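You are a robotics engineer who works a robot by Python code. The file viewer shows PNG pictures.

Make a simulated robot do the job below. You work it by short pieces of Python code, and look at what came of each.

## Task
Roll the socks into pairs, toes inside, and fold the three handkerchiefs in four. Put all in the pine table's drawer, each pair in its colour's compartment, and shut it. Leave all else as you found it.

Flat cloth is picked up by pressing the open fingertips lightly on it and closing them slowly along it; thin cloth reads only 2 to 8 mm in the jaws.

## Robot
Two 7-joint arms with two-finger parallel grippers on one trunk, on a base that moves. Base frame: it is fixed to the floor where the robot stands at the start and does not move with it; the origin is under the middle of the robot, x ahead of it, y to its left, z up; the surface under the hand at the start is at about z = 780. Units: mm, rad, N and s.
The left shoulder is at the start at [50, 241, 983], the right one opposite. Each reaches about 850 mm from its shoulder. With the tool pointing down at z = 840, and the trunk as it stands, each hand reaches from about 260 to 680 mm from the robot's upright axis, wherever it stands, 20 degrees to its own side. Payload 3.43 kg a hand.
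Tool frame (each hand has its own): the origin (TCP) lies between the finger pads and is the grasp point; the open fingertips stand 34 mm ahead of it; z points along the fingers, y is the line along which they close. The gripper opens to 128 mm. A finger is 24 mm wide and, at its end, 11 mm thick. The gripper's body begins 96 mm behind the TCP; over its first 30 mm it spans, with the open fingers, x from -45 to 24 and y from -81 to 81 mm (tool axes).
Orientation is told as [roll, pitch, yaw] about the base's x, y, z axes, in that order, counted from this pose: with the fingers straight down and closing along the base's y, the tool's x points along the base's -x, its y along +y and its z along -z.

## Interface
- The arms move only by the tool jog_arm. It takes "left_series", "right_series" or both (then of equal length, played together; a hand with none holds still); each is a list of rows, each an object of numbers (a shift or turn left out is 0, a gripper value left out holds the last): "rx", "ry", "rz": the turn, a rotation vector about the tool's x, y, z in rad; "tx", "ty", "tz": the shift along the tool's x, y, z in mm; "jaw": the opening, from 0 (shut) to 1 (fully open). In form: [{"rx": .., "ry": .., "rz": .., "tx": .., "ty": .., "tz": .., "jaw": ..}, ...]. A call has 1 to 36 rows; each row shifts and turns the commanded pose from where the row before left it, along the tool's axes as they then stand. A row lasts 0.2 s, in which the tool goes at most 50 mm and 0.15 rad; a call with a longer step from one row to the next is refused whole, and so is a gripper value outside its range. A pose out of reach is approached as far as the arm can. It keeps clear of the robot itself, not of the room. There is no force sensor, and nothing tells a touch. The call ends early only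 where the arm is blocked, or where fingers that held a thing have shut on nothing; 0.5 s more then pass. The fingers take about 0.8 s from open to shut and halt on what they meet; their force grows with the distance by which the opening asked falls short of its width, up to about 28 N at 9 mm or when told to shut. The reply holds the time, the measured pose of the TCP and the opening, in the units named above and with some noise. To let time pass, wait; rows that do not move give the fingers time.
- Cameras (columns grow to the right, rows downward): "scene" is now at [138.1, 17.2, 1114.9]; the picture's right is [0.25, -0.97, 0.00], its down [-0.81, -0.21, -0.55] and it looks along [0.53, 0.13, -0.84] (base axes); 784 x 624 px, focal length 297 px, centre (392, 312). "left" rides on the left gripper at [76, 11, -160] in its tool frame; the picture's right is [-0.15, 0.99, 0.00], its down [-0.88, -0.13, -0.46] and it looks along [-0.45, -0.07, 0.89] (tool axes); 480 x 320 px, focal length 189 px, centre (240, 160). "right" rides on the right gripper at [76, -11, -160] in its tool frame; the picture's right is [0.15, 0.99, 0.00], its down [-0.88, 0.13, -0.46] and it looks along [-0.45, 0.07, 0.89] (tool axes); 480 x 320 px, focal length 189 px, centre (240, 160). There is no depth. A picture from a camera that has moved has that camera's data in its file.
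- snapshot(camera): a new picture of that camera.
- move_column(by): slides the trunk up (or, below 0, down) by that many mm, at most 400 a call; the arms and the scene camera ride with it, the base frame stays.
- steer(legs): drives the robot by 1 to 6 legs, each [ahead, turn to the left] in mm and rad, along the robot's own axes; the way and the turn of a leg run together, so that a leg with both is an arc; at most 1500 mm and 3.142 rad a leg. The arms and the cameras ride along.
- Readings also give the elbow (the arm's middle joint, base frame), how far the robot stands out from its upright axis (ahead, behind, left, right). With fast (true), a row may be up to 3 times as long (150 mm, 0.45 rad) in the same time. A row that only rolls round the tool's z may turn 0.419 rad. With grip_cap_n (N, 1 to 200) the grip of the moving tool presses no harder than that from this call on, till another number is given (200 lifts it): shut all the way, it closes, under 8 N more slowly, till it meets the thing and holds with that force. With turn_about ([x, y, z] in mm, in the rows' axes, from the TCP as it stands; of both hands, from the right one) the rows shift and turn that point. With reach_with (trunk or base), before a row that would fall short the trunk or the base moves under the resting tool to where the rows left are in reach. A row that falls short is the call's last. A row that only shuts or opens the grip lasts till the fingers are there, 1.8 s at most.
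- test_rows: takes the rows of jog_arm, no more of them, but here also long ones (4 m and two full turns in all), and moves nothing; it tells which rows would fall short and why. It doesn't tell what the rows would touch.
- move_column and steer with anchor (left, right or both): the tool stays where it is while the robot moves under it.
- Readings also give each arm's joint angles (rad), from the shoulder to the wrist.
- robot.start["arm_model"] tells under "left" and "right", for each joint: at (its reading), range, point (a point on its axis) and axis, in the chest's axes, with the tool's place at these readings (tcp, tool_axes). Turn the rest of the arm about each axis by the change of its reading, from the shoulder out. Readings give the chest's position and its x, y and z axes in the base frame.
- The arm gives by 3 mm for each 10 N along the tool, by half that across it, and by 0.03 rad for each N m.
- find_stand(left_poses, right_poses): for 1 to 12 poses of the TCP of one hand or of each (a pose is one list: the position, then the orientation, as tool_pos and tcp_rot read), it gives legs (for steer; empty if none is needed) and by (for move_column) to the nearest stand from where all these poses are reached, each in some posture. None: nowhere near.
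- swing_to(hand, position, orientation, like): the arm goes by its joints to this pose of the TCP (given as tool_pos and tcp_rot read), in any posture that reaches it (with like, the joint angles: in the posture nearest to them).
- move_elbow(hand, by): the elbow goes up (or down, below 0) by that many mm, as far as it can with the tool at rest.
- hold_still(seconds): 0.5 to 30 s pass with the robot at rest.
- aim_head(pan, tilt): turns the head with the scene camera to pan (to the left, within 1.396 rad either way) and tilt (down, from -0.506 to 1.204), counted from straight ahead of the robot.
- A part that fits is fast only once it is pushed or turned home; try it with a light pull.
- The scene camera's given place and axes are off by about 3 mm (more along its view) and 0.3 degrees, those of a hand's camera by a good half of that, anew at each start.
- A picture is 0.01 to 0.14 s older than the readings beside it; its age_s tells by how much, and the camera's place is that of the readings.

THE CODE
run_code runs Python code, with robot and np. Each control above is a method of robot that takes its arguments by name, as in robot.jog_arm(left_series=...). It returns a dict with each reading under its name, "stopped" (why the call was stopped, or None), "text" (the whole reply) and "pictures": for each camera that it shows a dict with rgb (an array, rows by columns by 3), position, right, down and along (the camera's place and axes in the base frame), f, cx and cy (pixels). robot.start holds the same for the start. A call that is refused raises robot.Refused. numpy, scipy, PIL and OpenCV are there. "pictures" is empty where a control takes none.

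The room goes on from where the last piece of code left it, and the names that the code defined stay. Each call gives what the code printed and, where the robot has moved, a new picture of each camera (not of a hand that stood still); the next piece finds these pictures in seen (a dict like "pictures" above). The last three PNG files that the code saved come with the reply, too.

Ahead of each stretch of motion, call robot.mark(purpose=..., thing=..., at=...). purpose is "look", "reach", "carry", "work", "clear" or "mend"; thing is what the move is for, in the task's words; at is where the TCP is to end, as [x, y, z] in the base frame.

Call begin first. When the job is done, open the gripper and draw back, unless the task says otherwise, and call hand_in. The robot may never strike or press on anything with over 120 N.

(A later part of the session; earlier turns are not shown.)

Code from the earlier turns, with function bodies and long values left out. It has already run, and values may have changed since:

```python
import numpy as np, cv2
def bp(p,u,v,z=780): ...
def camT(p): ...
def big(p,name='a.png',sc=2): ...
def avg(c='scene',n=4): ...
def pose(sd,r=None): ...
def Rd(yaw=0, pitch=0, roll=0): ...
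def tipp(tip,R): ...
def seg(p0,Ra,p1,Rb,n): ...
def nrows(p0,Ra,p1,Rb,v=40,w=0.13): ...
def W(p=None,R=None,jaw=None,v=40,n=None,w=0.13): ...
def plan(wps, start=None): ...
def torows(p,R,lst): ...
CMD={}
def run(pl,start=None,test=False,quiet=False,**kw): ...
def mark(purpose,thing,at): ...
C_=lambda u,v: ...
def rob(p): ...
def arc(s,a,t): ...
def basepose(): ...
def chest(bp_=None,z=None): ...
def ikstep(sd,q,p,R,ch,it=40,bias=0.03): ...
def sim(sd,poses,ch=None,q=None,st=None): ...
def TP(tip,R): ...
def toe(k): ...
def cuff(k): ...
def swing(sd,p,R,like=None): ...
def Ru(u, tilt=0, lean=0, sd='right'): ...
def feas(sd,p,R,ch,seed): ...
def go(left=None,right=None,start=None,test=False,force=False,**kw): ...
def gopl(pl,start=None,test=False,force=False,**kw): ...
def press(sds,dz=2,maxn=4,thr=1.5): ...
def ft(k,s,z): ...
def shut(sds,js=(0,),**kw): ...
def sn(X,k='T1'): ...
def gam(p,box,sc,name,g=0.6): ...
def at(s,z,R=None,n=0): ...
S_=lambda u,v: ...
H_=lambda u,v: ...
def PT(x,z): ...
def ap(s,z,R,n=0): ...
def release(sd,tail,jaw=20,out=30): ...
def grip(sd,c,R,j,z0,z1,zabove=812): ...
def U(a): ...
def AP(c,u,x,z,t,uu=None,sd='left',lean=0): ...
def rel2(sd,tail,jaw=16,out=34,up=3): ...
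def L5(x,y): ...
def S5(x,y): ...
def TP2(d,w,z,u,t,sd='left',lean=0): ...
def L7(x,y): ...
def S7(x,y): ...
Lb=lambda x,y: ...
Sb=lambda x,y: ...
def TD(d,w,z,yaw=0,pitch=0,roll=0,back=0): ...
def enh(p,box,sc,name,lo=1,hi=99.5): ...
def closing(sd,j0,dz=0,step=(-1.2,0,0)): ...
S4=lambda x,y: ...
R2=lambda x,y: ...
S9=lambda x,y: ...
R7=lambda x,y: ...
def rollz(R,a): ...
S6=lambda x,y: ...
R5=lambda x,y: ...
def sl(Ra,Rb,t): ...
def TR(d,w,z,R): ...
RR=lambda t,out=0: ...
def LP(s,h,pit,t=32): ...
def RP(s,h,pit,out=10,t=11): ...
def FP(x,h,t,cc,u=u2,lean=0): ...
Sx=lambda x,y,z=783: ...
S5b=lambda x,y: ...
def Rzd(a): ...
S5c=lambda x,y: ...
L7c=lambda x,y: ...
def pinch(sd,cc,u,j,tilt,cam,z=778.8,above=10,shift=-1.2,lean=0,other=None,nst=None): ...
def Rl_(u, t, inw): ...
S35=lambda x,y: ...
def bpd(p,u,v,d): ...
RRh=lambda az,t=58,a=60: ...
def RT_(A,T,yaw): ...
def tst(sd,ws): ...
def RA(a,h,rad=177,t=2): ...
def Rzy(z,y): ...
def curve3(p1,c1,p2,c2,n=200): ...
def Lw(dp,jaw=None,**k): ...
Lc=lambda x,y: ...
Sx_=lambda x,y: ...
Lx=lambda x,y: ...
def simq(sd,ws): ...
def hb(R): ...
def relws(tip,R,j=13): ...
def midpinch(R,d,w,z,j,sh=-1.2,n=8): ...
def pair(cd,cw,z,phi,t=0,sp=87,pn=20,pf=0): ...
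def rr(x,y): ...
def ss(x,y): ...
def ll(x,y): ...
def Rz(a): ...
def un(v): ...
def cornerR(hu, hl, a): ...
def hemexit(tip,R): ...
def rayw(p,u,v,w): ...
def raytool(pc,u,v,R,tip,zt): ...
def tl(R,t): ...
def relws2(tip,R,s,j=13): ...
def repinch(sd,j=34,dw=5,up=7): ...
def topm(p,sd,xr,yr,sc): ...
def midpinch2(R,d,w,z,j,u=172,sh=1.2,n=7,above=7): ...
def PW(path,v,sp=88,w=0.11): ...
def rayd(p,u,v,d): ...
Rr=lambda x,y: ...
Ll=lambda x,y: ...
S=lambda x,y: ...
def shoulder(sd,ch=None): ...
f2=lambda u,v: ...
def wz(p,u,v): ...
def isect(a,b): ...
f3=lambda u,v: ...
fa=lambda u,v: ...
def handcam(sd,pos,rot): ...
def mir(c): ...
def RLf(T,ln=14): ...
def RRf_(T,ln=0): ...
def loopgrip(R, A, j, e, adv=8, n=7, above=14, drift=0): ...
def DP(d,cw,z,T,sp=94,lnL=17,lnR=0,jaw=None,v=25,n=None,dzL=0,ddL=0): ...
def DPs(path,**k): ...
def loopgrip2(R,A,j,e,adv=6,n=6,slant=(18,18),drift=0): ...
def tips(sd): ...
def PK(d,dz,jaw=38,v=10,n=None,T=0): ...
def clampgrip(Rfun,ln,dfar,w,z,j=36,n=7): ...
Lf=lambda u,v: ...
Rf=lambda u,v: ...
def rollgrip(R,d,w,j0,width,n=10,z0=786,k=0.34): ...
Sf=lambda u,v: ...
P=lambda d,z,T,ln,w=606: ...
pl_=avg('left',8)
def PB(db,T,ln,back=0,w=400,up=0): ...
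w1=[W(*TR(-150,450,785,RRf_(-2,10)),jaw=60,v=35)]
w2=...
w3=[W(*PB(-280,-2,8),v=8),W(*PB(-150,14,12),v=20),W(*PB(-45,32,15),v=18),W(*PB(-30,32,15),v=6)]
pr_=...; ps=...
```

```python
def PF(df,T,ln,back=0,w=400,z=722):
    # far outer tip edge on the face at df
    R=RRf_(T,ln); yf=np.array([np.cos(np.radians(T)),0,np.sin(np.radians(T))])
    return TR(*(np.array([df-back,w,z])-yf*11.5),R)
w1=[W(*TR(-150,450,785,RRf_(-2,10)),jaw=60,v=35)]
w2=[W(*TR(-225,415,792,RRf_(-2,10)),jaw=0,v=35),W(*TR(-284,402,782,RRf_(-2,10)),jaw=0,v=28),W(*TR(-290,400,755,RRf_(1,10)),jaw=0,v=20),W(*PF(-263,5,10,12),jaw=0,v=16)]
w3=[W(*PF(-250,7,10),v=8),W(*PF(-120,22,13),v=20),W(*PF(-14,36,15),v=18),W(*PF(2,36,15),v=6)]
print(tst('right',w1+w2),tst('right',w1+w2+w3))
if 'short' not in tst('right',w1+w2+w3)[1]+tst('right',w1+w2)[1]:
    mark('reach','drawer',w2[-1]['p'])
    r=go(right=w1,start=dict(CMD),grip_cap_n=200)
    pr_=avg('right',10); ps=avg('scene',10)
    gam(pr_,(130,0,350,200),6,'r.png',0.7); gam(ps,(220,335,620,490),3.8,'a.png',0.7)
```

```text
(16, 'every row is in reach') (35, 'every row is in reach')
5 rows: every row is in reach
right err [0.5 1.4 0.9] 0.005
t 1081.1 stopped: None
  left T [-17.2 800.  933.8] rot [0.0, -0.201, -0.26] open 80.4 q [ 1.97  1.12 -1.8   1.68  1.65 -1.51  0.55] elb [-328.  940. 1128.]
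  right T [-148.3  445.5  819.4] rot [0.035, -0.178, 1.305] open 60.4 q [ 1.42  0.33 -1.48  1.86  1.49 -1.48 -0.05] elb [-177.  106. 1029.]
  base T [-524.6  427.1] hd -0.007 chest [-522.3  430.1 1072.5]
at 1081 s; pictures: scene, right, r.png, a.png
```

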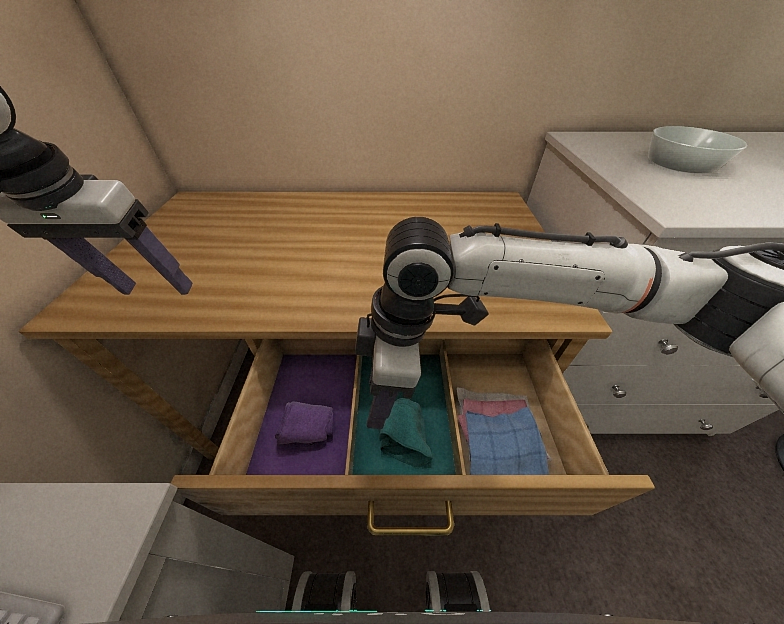

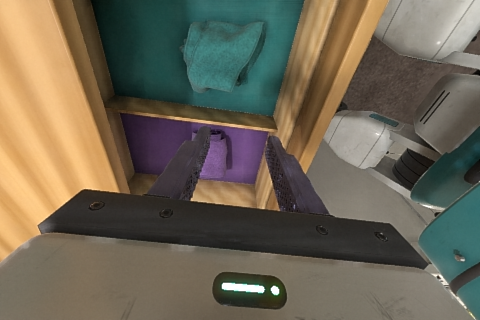

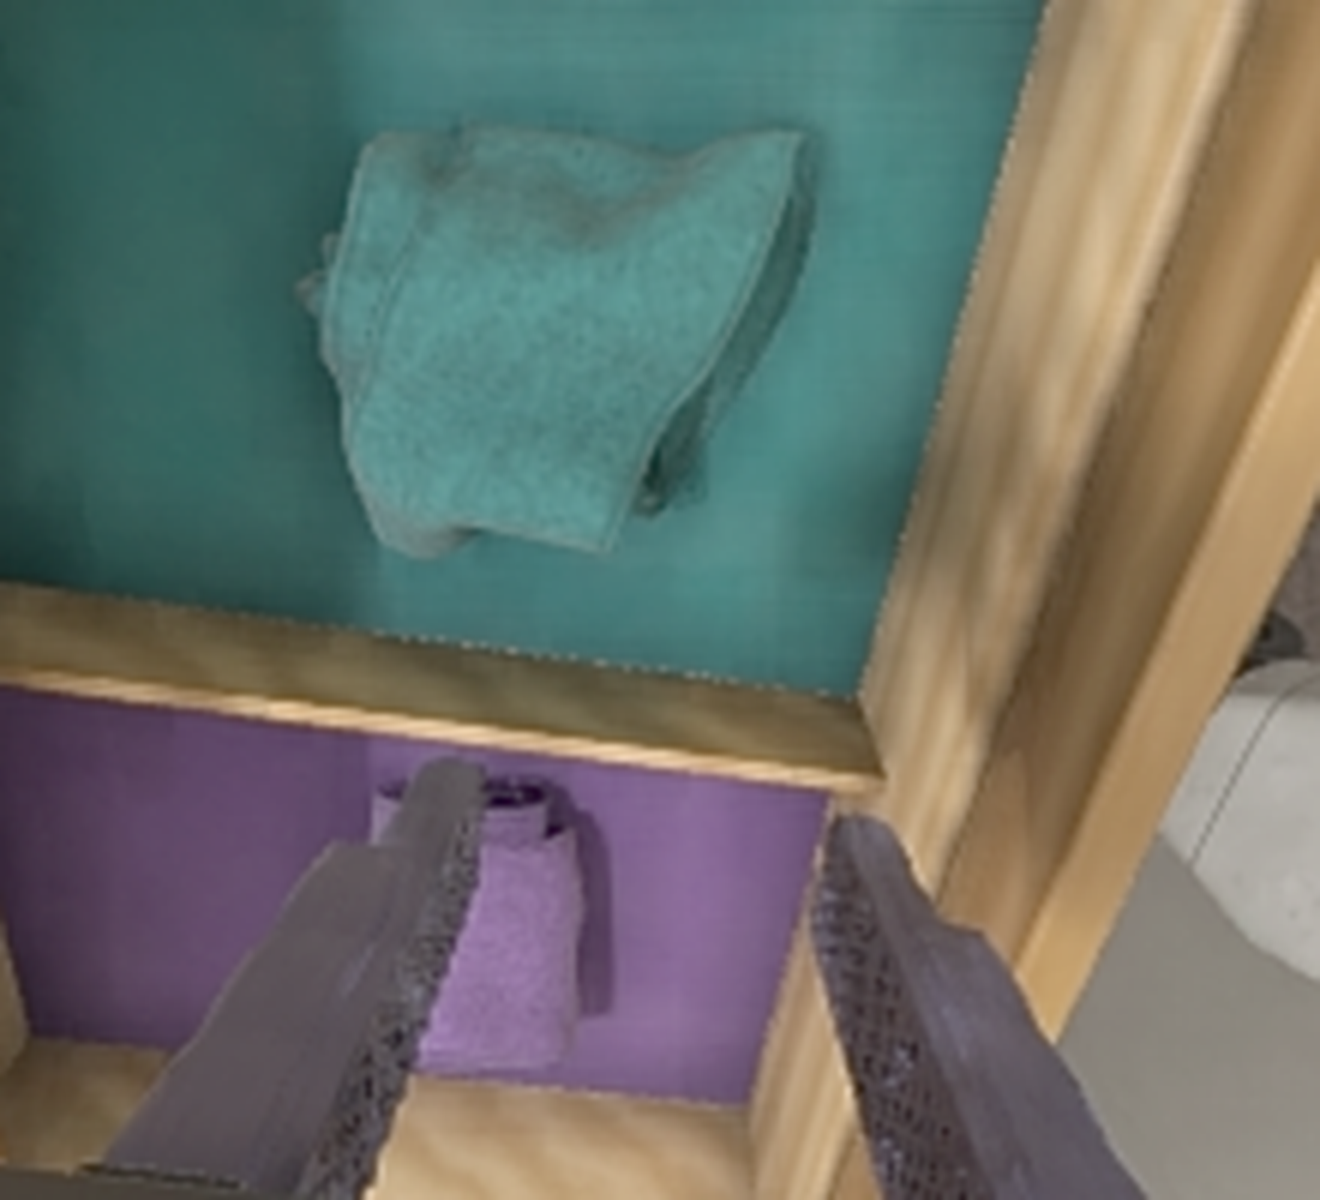

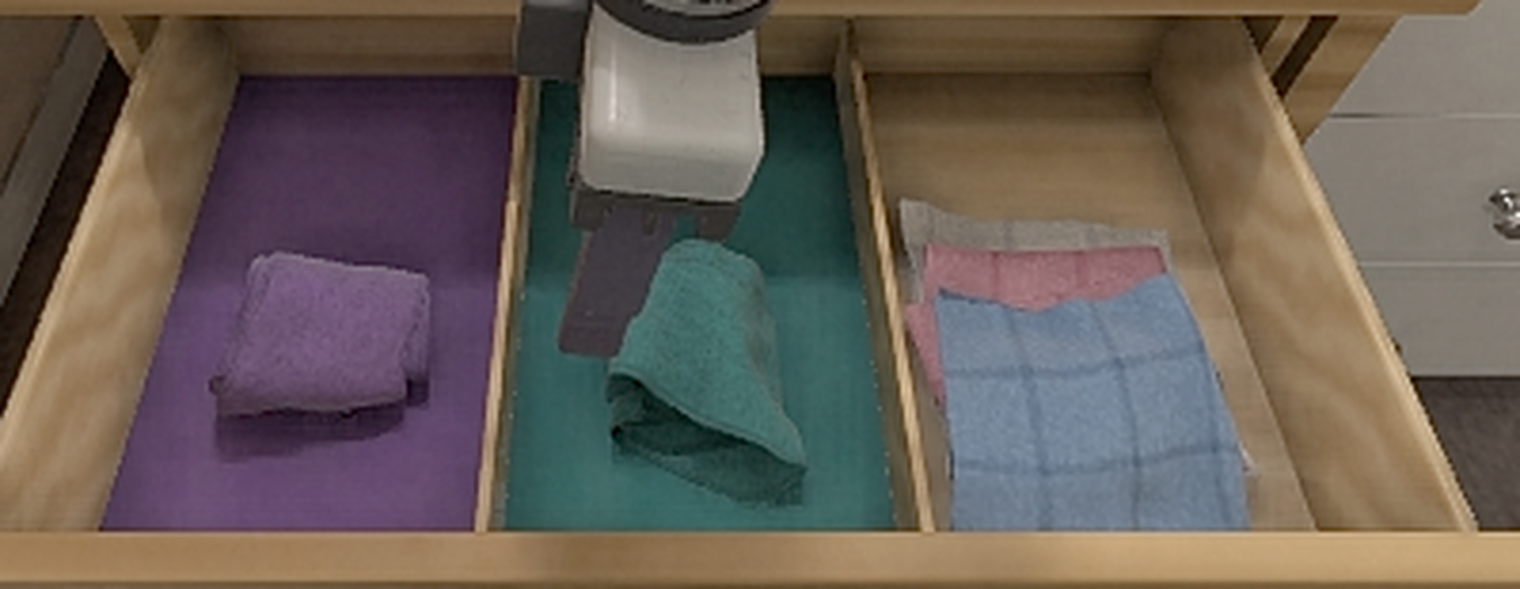

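```python
import inspect
print(CMD)
for w in w2+w3: print({k:(np.round(v,1).tolist() if k!='R' and v is not None else None) for k,v in w.items()})
print(tips('right'),tips('left'))
p=avg('scene',3); big(p,'s.png',1.5)
```

```text
{'right': (array([-148.83144397,  444.09596196,  818.46306638]), array([[-6.06023400e-03, -9.99390827e-01, -3.43692949e-02],
       [-9.84807753e-01,  5.02202446e-16,  1.73648178e-01],
       [-1.73542396e-01,  3.48994967e-02, -9.84207835e-01]])), 'left': (array([-17.06899749, 800.        , 933.25701842]), array([[-0.9781476 ,  0.        ,  0.20791169],
       [ 0.        ,  1.        ,  0.        ],
       [-0.20791169,  0.        , -0.9781476 ]]))}
{'p': [-223.8, 409.1, 825.5], 'R': None, 'jaw': 0, 'v': 35, 'n': None, 'w': 0.1}
{'p': [-282.8, 396.1, 815.5], 'R': None, 'jaw': 0, 'v': 28, 'n': None, 'w': 0.1}
{'p': [-290.6, 394.1, 788.5], 'R': None, 'jaw': 0, 'v': 20, 'n': None, 'w': 0.1}
{'p': [-289.4, 394.1, 754.4], 'R': None, 'jaw': 0, 'v': 16, 'n': None, 'w': 0.1}
{'p': [-265.5, 394.1, 753.8], 'R': None, 'jaw': None, 'v': 8, 'n': None, 'w': 0.1}
{'p': [-143.1, 392.4, 748.4], 'R': None, 'jaw': None, 'v': 20, 'n': None, 'w': 0.1}
{'p': [-42.6, 391.2, 741.8], 'R': None, 'jaw': None, 'v': 18, 'n': None, 'w': 0.1}
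{'p': [-26.6, 391.2, 741.8], 'R': None, 'jaw': None, 'v': 6, 'n': None, 'w': 0.1}
[-150.  450.  785.] [-10. 800. 900.]
at 1081 s; pictures: s.png
```

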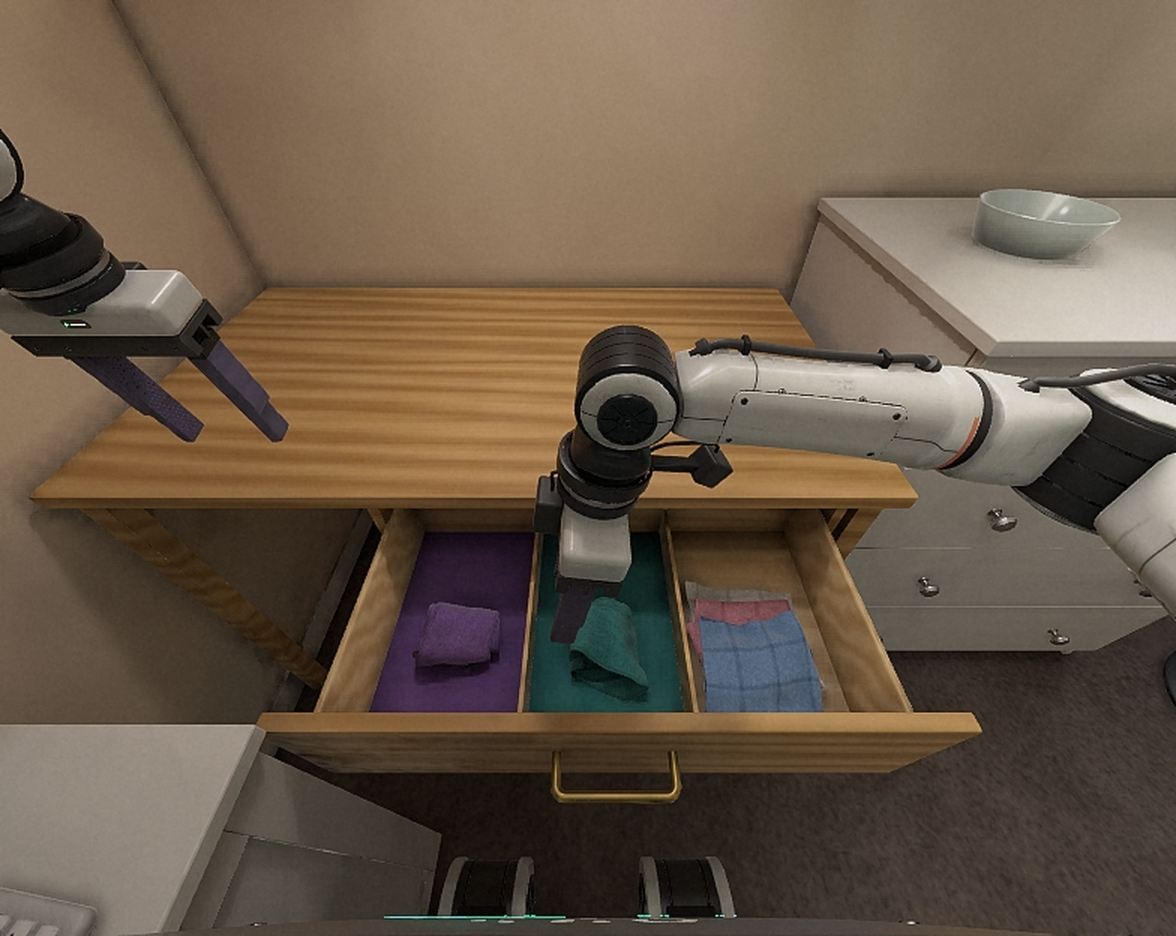

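```python
p=avg('scene',6); gam(p,(250,330,580,490),4,'a.png',0.7)
q=avg('right',6); gam(q,(0,0,480,320),2.5,'b.png',0.7)
q=avg('left',6); gam(q,(0,0,480,320),2.5,'c.png',0.7)
```

```text
at 1081 s; pictures: a.png, b.png, c.png
```

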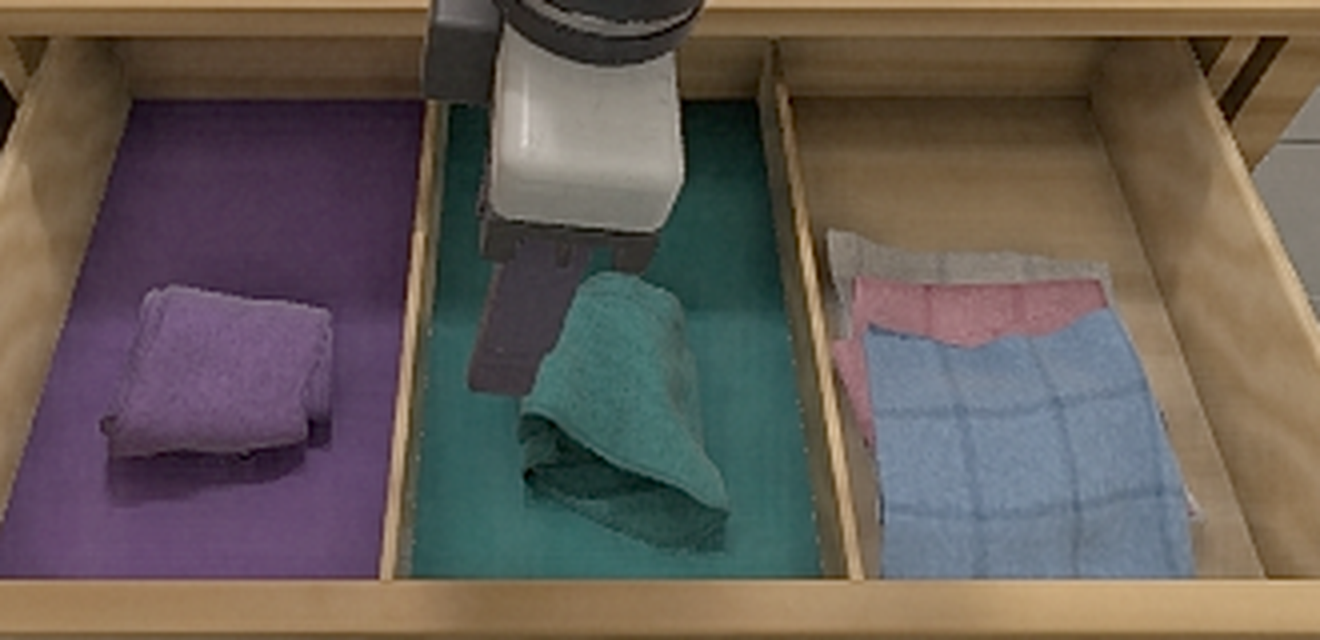

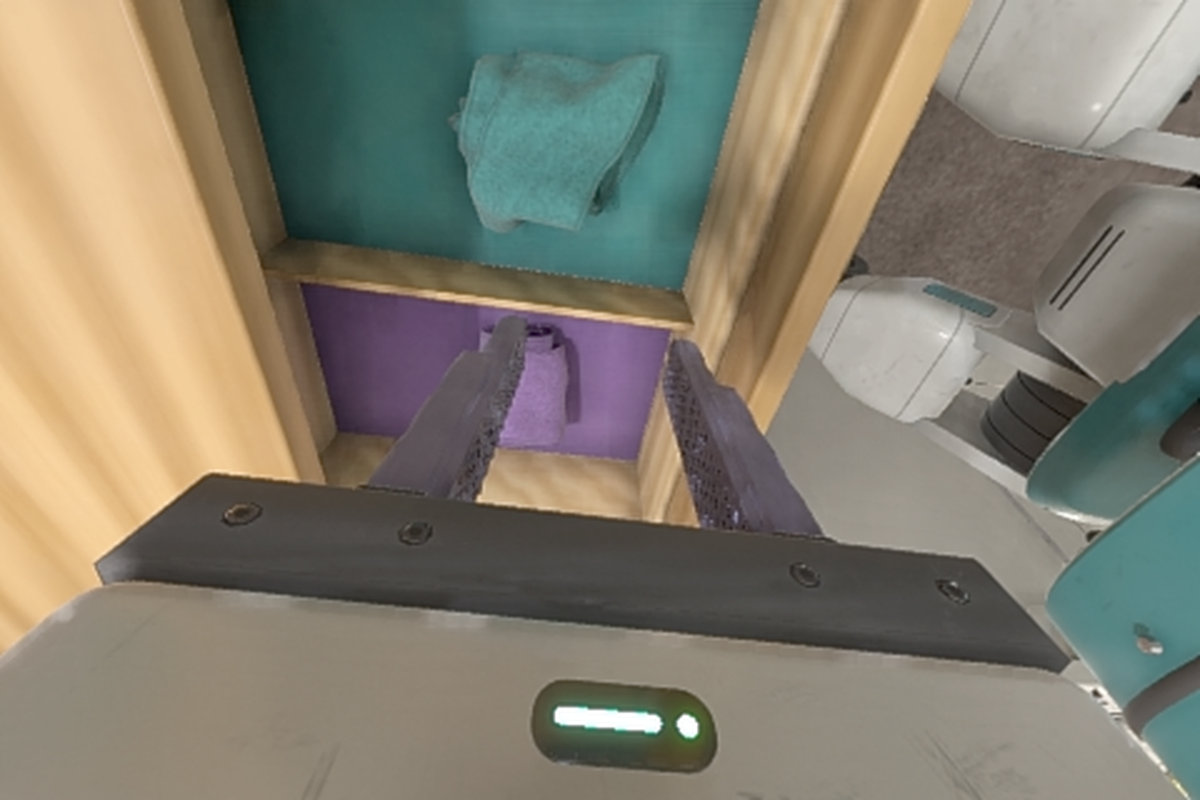

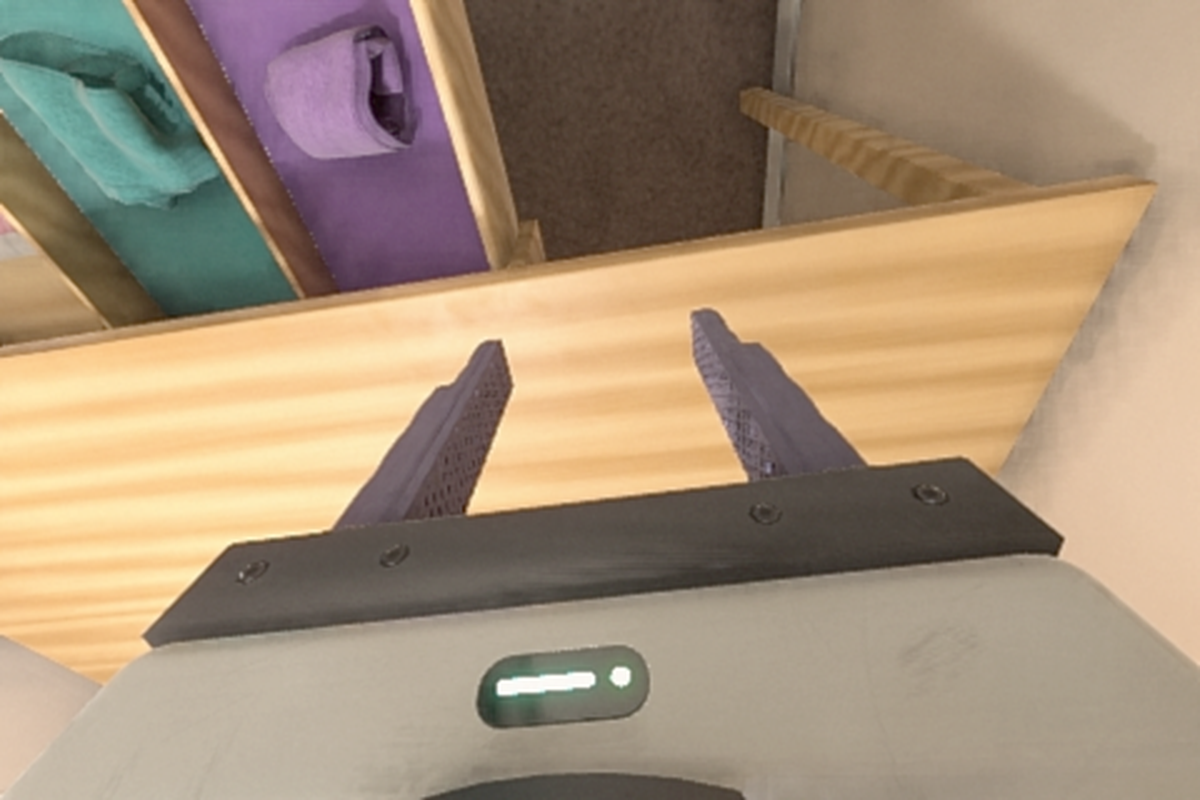

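```python
mark('reach','drawer',w2[-1]['p'])
r=go(right=w2,start=dict(CMD))
print(tips('right'))
```

```text
11 rows: every row is in reach
right err [-0.1  2.3  0.8] 0.003
t 1083.6 stopped: None
  left T [-17.2 799.7 934. ] rot [0.0, -0.201, -0.26] open 80.4 q [ 1.97  1.12 -1.8   1.68  1.65 -1.51  0.55] elb [-328.  940. 1129.]
  right T [-289.5  396.4  755.2] rot [-0.087, -0.176, 1.328] open 0.0 q [ 1.28  0.43 -1.73  2.43  1.03 -1.47  0.44] elb [-197.   76.  987.]
  base T [-524.6  427.1] hd -0.007 chest [-522.5  429.9 1073.3]
[-286.45623903  400.          720.99770896]
at 1084 s; pictures: scene, right
```

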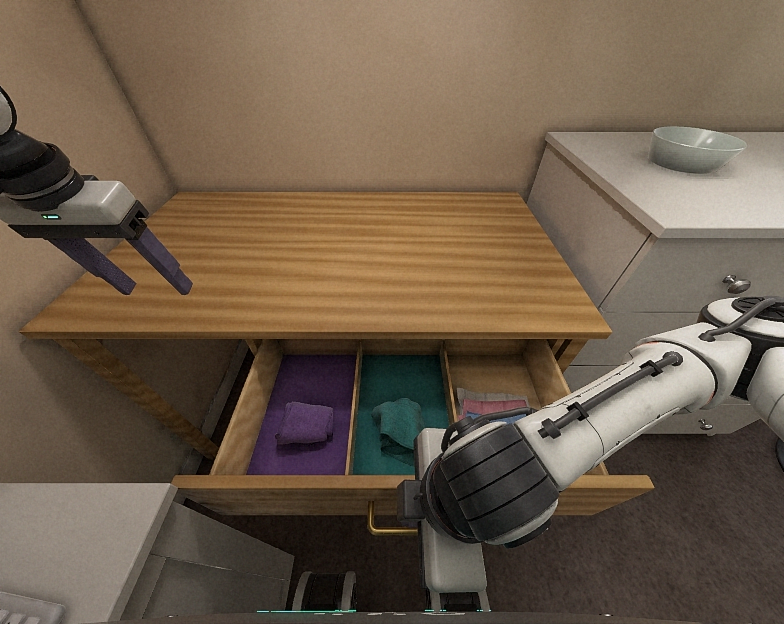

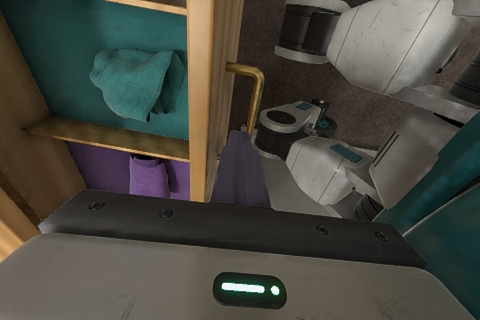

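```python
mark('work','drawer',w3[-1]['p'])
r=go(right=w3,start=dict(CMD))
print(tips('right'))
p=avg('scene',4); gam(p,(200,290,620,460),3,'a.png',0.7)
q=avg('right',4); gam(q,(0,0,480,320),2.5,'b.png',0.7)
```

```text
19 rows: every row is in reach
right err [-0.9  0.9  0.9] 0.006
t 1087.6 stopped: None
  left T [-17.3 799.6 934.2] rot [0.0, -0.201, -0.26] open 80.4 q [ 1.97  1.12 -1.8   1.68  1.65 -1.51  0.55] elb [-328.  940. 1129.]
  right T [-27.5 392.1 742.7] rot [-0.642, -0.215, 1.473] open 0.0 q [ 1.33  0.55 -1.79  1.96  0.58 -1.06  0.06] elb [-208.   43. 1002.]
  base T [-524.6  427.1] hd -0.007 chest [-522.5  429.7 1073.2]
[ -7.30369544 400.         715.2404696 ]
at 1088 s; pictures: scene, right, a.png, b.png
```

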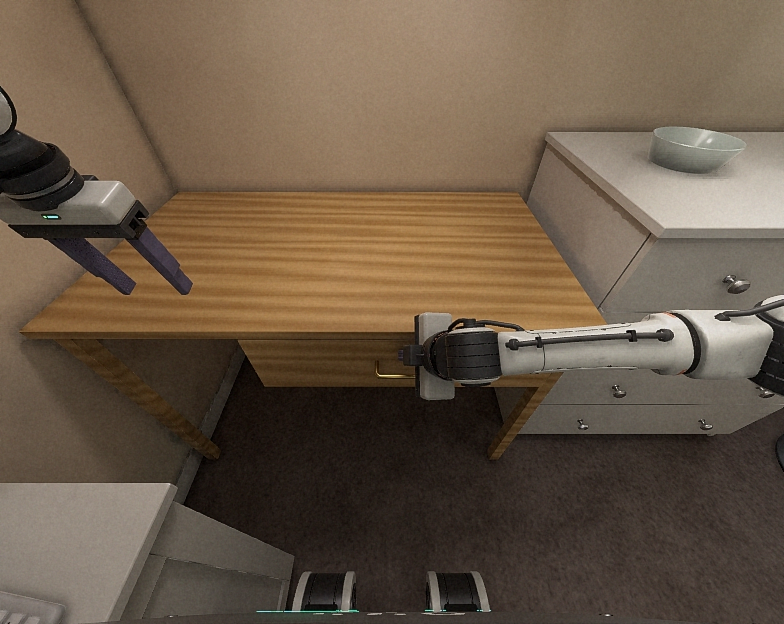

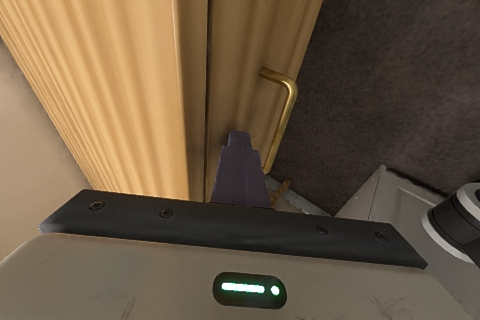

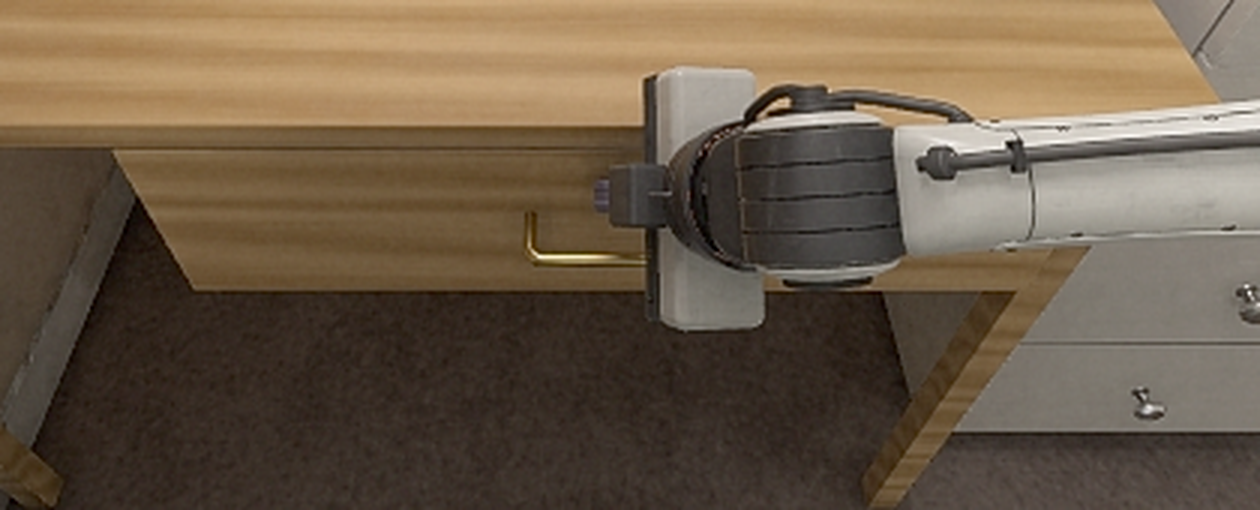

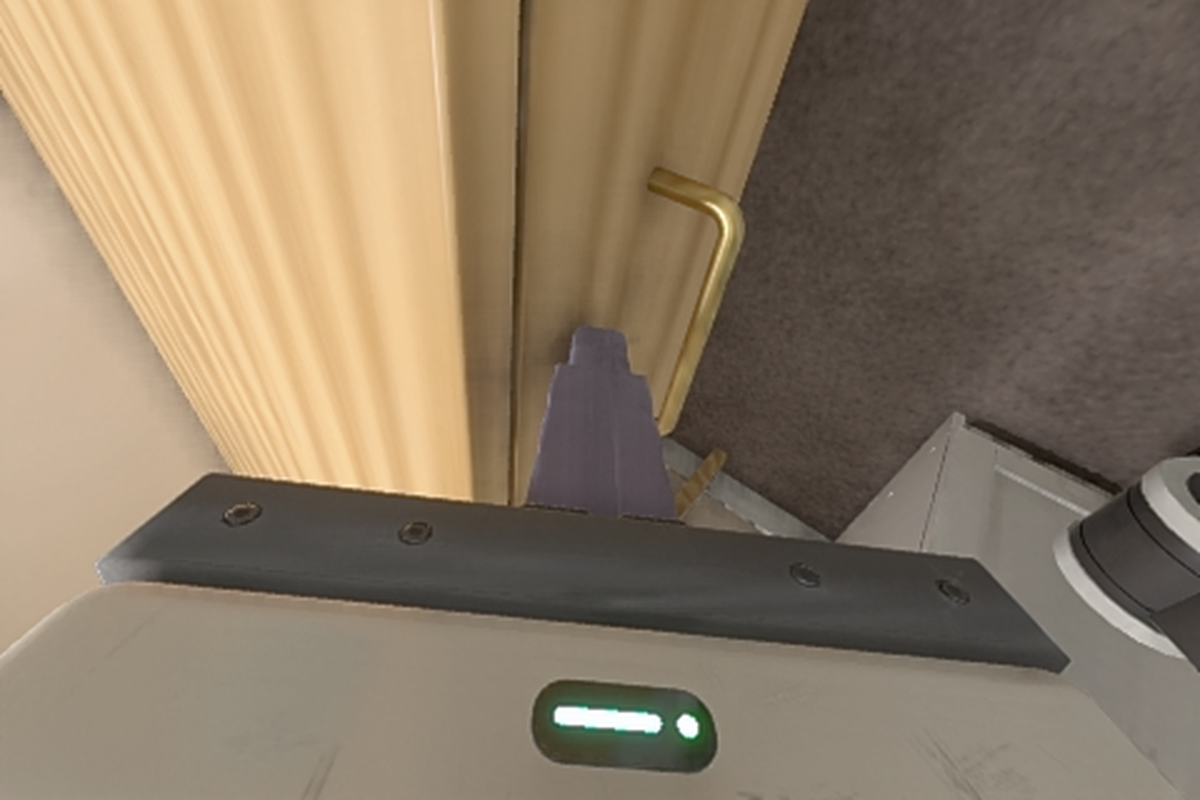

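```python
p0=p;q0=q
print('scene bar',bp(p,200+590/3,290+260/3,668))
print('hand bar',bp(q,712/2.5,300/2.5,668))
print('post scene',bp(p,200+531/3,290+213/3,668),' hand', bp(q,655/2.5,180/2.5,668))
print('table edge',bp(p,300,290+127/3,781),bp(q,455/2.5,250/2.5,781))
```

```text
scene bar [-28.40172766 417.58744104 668.        ]
hand bar [-32.80514352 380.99165693 668.        ]
post scene [ 12.11438716 460.93387989 668.        ]  hand [  9.52845378 341.32335658 668.        ]
table edge [  0.80887069 605.44184247 781.        ] [  3.35435533 339.26585675 781.        ]
at 1088 s; pictures: none, as the robot has not moved
```

```python
pp,RR=PF(10,36,15)
mark('work','drawer',pp)
r=go(right=[W(pp,RR,None,v=3)],start=dict(CMD))
p=avg('scene',4); gam(p,(200,290,620,460),3,'a.png',0.7)
q=avg('right',4); gam(q,(0,0,480,320),2.5,'b.png',0.7)
```

```text
3 rows: every row is in reach
right err [-5.3  1.   1.2] 0.01
t 1088.8 stopped: None
  left T [-18.  799.6 934.6] rot [0.0, -0.202, -0.26] open 80.4 q [ 1.97  1.12 -1.8   1.68  1.65 -1.51  0.55] elb [-328.  940. 1129.]
  right T [-23.9 392.2 743. ] rot [-0.637, -0.216, 1.473] open 0.0 q [ 1.33  0.55 -1.78  1.94  0.6  -1.05  0.05] elb [-207.   44. 1003.]
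  base T [-524.8  427.1] hd -0.007 chest [-523.4  429.7 1073.3]
at 1089 s; pictures: scene, right, a.png, b.png
```

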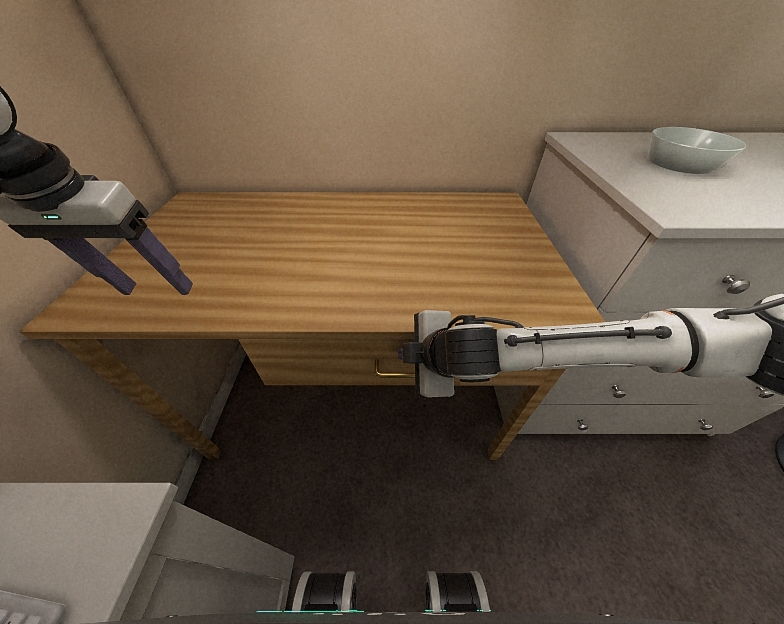

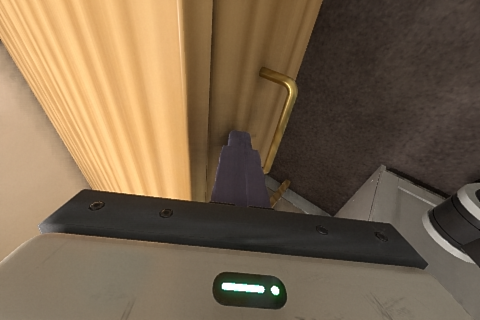

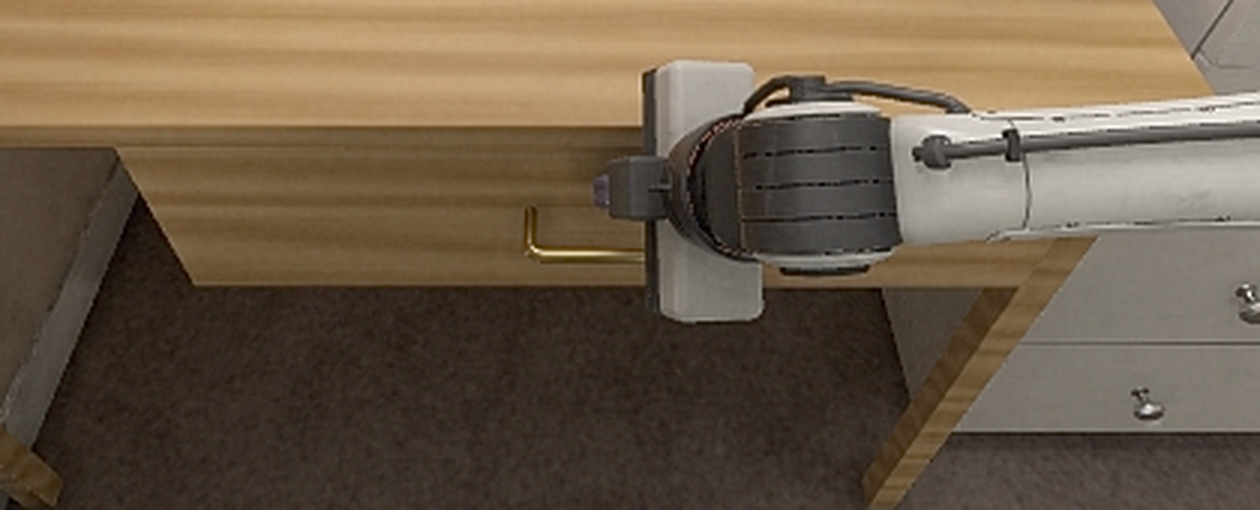

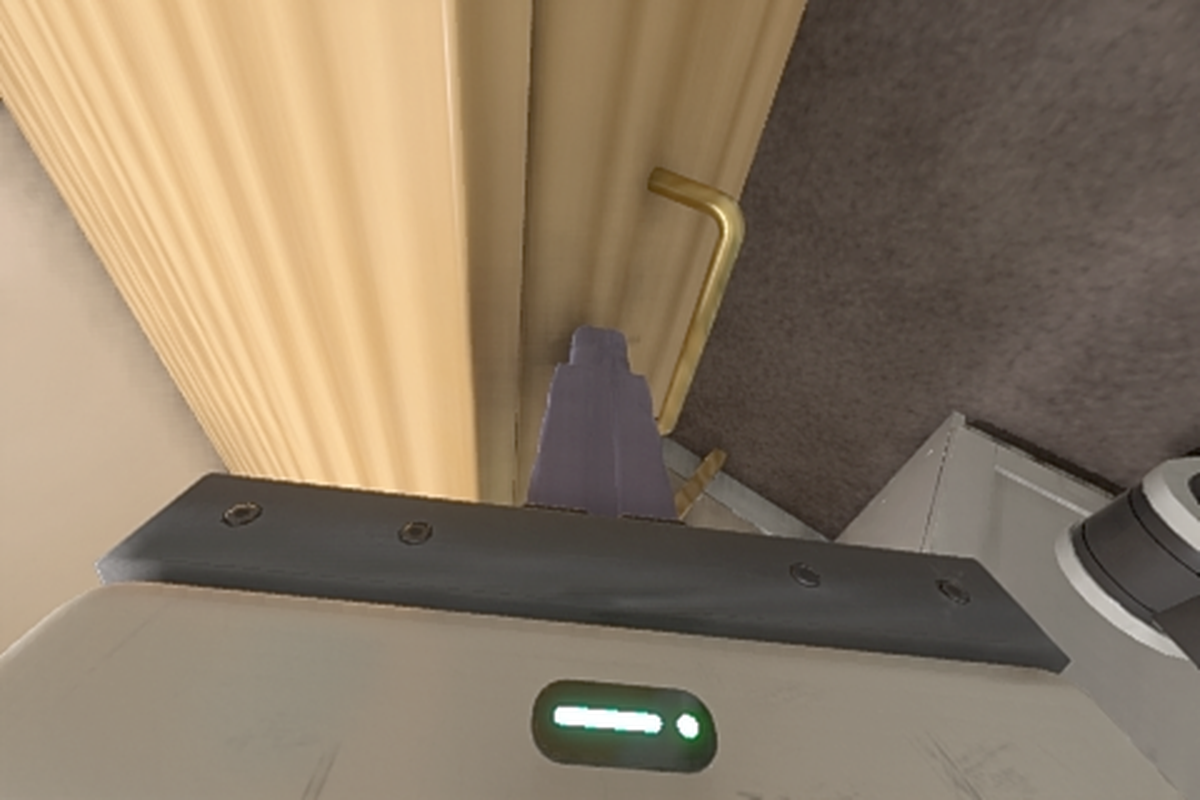

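```python
a=TR(-50,395,745,RRf_(33,15)); b=TR(-110,290,860,RRf_(20,15))
ws=[W(*a,None,v=20),W(*b,90,v=40)]
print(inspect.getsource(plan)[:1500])
go(right=ws,start=dict(CMD),test=True)
```

```text
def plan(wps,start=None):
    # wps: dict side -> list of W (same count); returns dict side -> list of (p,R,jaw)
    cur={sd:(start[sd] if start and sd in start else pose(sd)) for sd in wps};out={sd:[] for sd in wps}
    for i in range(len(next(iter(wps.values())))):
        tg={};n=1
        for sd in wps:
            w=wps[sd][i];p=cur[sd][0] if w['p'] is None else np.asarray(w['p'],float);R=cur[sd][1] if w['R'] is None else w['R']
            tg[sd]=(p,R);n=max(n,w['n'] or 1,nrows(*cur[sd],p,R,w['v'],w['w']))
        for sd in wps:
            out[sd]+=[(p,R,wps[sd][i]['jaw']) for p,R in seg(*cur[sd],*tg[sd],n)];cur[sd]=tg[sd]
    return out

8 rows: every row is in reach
at 1089 s; pictures: scene
```

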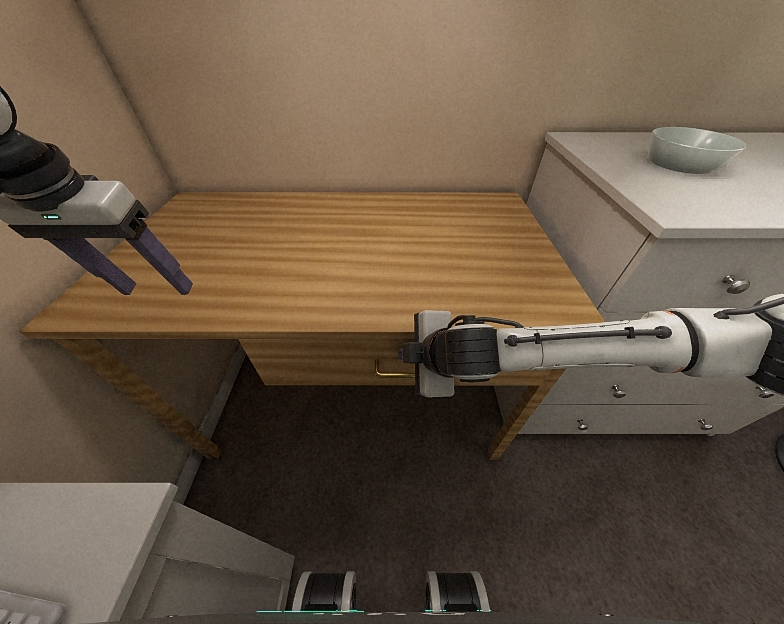

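```python
rows=torows(*CMD['right'],plan({'right':ws},dict(CMD))['right'])
js=[r_.get('jaw') for r_ in rows]; print(js)
assert all(j is None or 0<=j<=1 for j in js) and js[-1]>0.5
mark('clear','drawer',b[0])
r=go(right=ws,start=dict(CMD))
p=avg('scene',4); gam(p,(200,290,620,460),3,'a.png',0.7)
q=avg('right',4); gam(q,(0,0,480,320),2.5,'b.png',0.7)
```

```text
[None, None, None, 0.703125, 0.703125, 0.703125, 0.703125, 0.703125]
8 rows: every row is in reach
right err [-0.1  1.4  0.9] 0.004
t 1090.9 stopped: None
  left T [-17.2 799.9 933.8] rot [0.0, -0.201, -0.26] open 80.4 q [ 1.97  1.12 -1.8   1.68  1.65 -1.51  0.55] elb [-328.  941. 1129.]
  right T [-121.3  282.6  891.8] rot [-0.36, -0.248, 1.403] open 89.6 q [ 1.68  1.01 -1.56  2.33  1.42 -1.26 -0.26] elb [-294.  -64. 1094.]
  base T [-524.7  427.1] hd -0.007 chest [-522.3  430.  1073.3]
at 1091 s; pictures: scene, right, a.png, b.png
```

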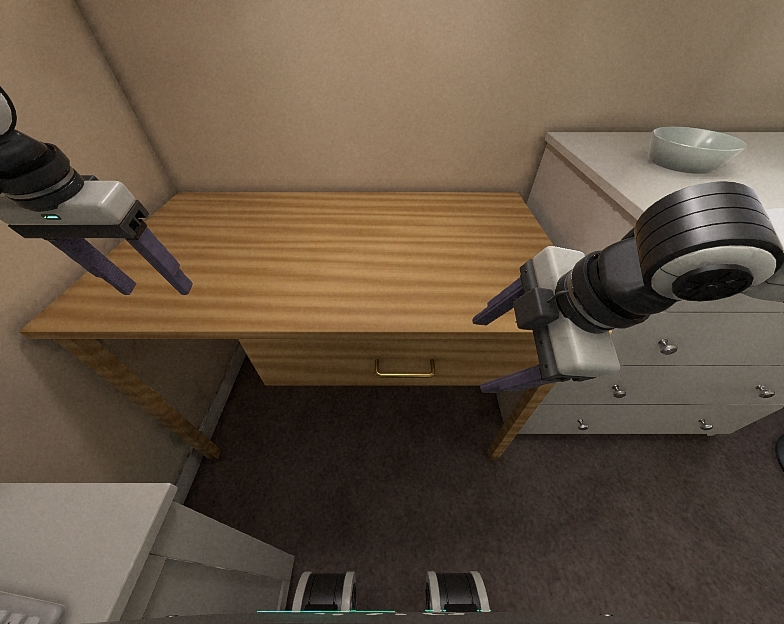

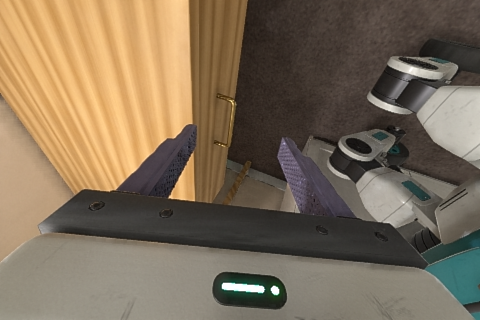

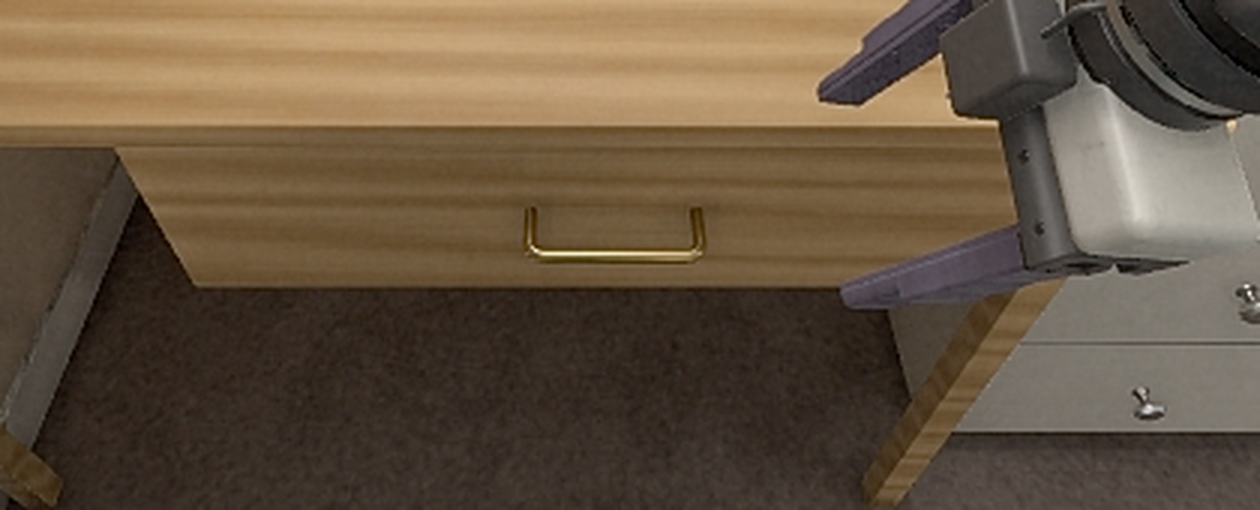

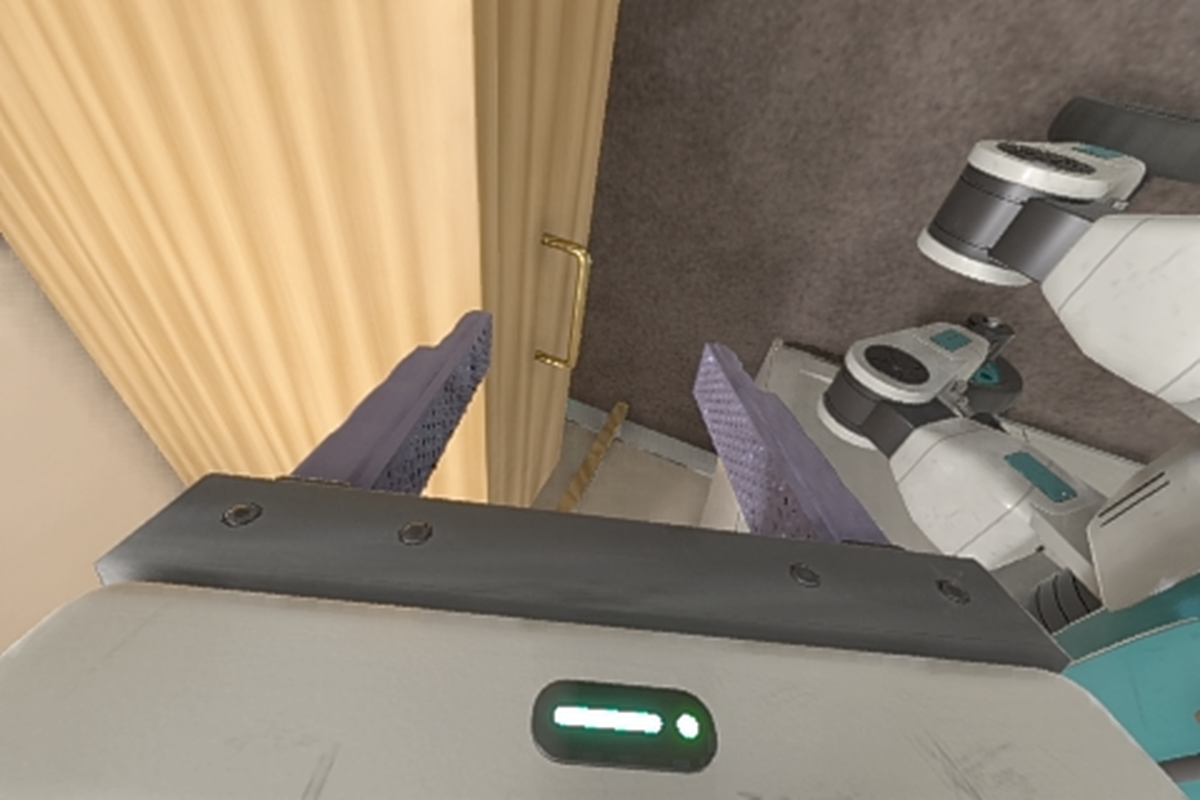

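```python
print('scene bar',bp(p,200+615/3,290+257/3,668))
from PIL import Image
Image.fromarray(np.hstack([robot.start['pictures']['scene']['rgb'],np.clip(p['rgb'],0,255).astype(np.uint8)])).save('a.png')
```

```text
scene bar [-25.86157595 399.80406709 668.        ]
at 1091 s; pictures: a.png
```

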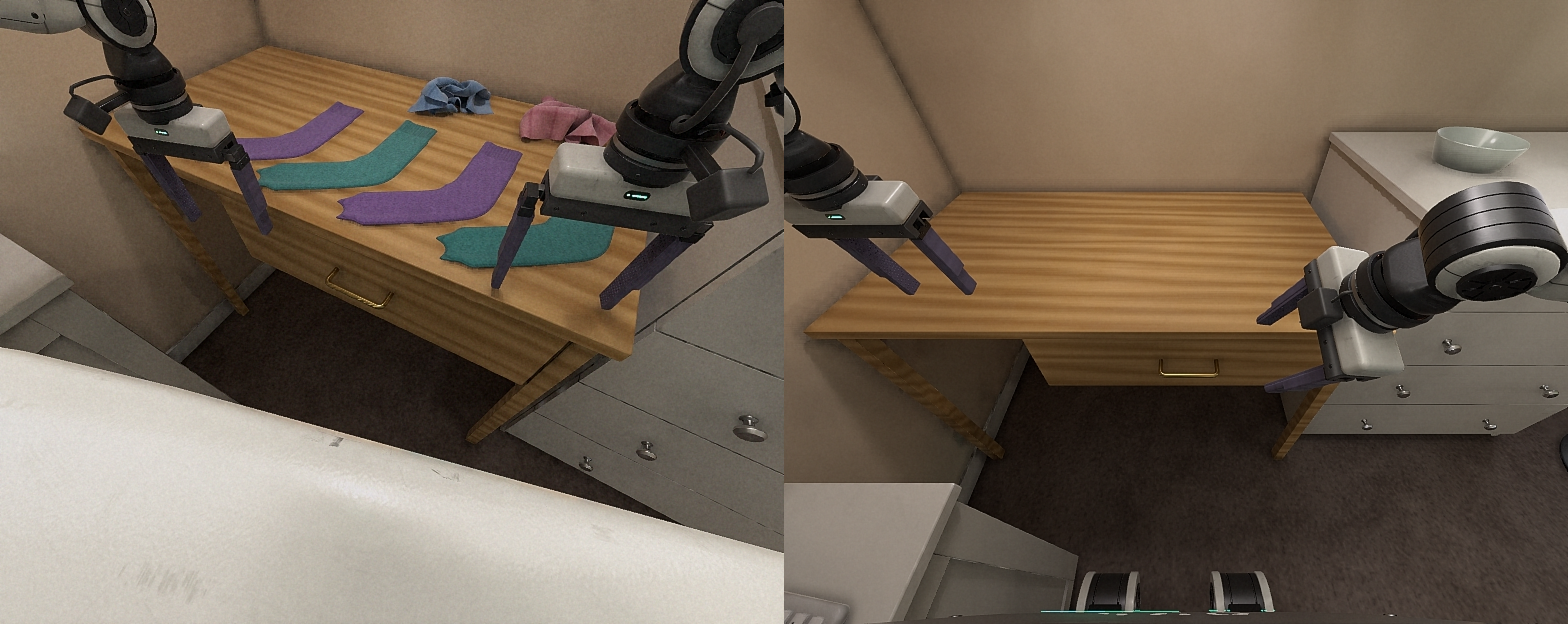

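Request:
hand_in()

```text
Handed in.
```

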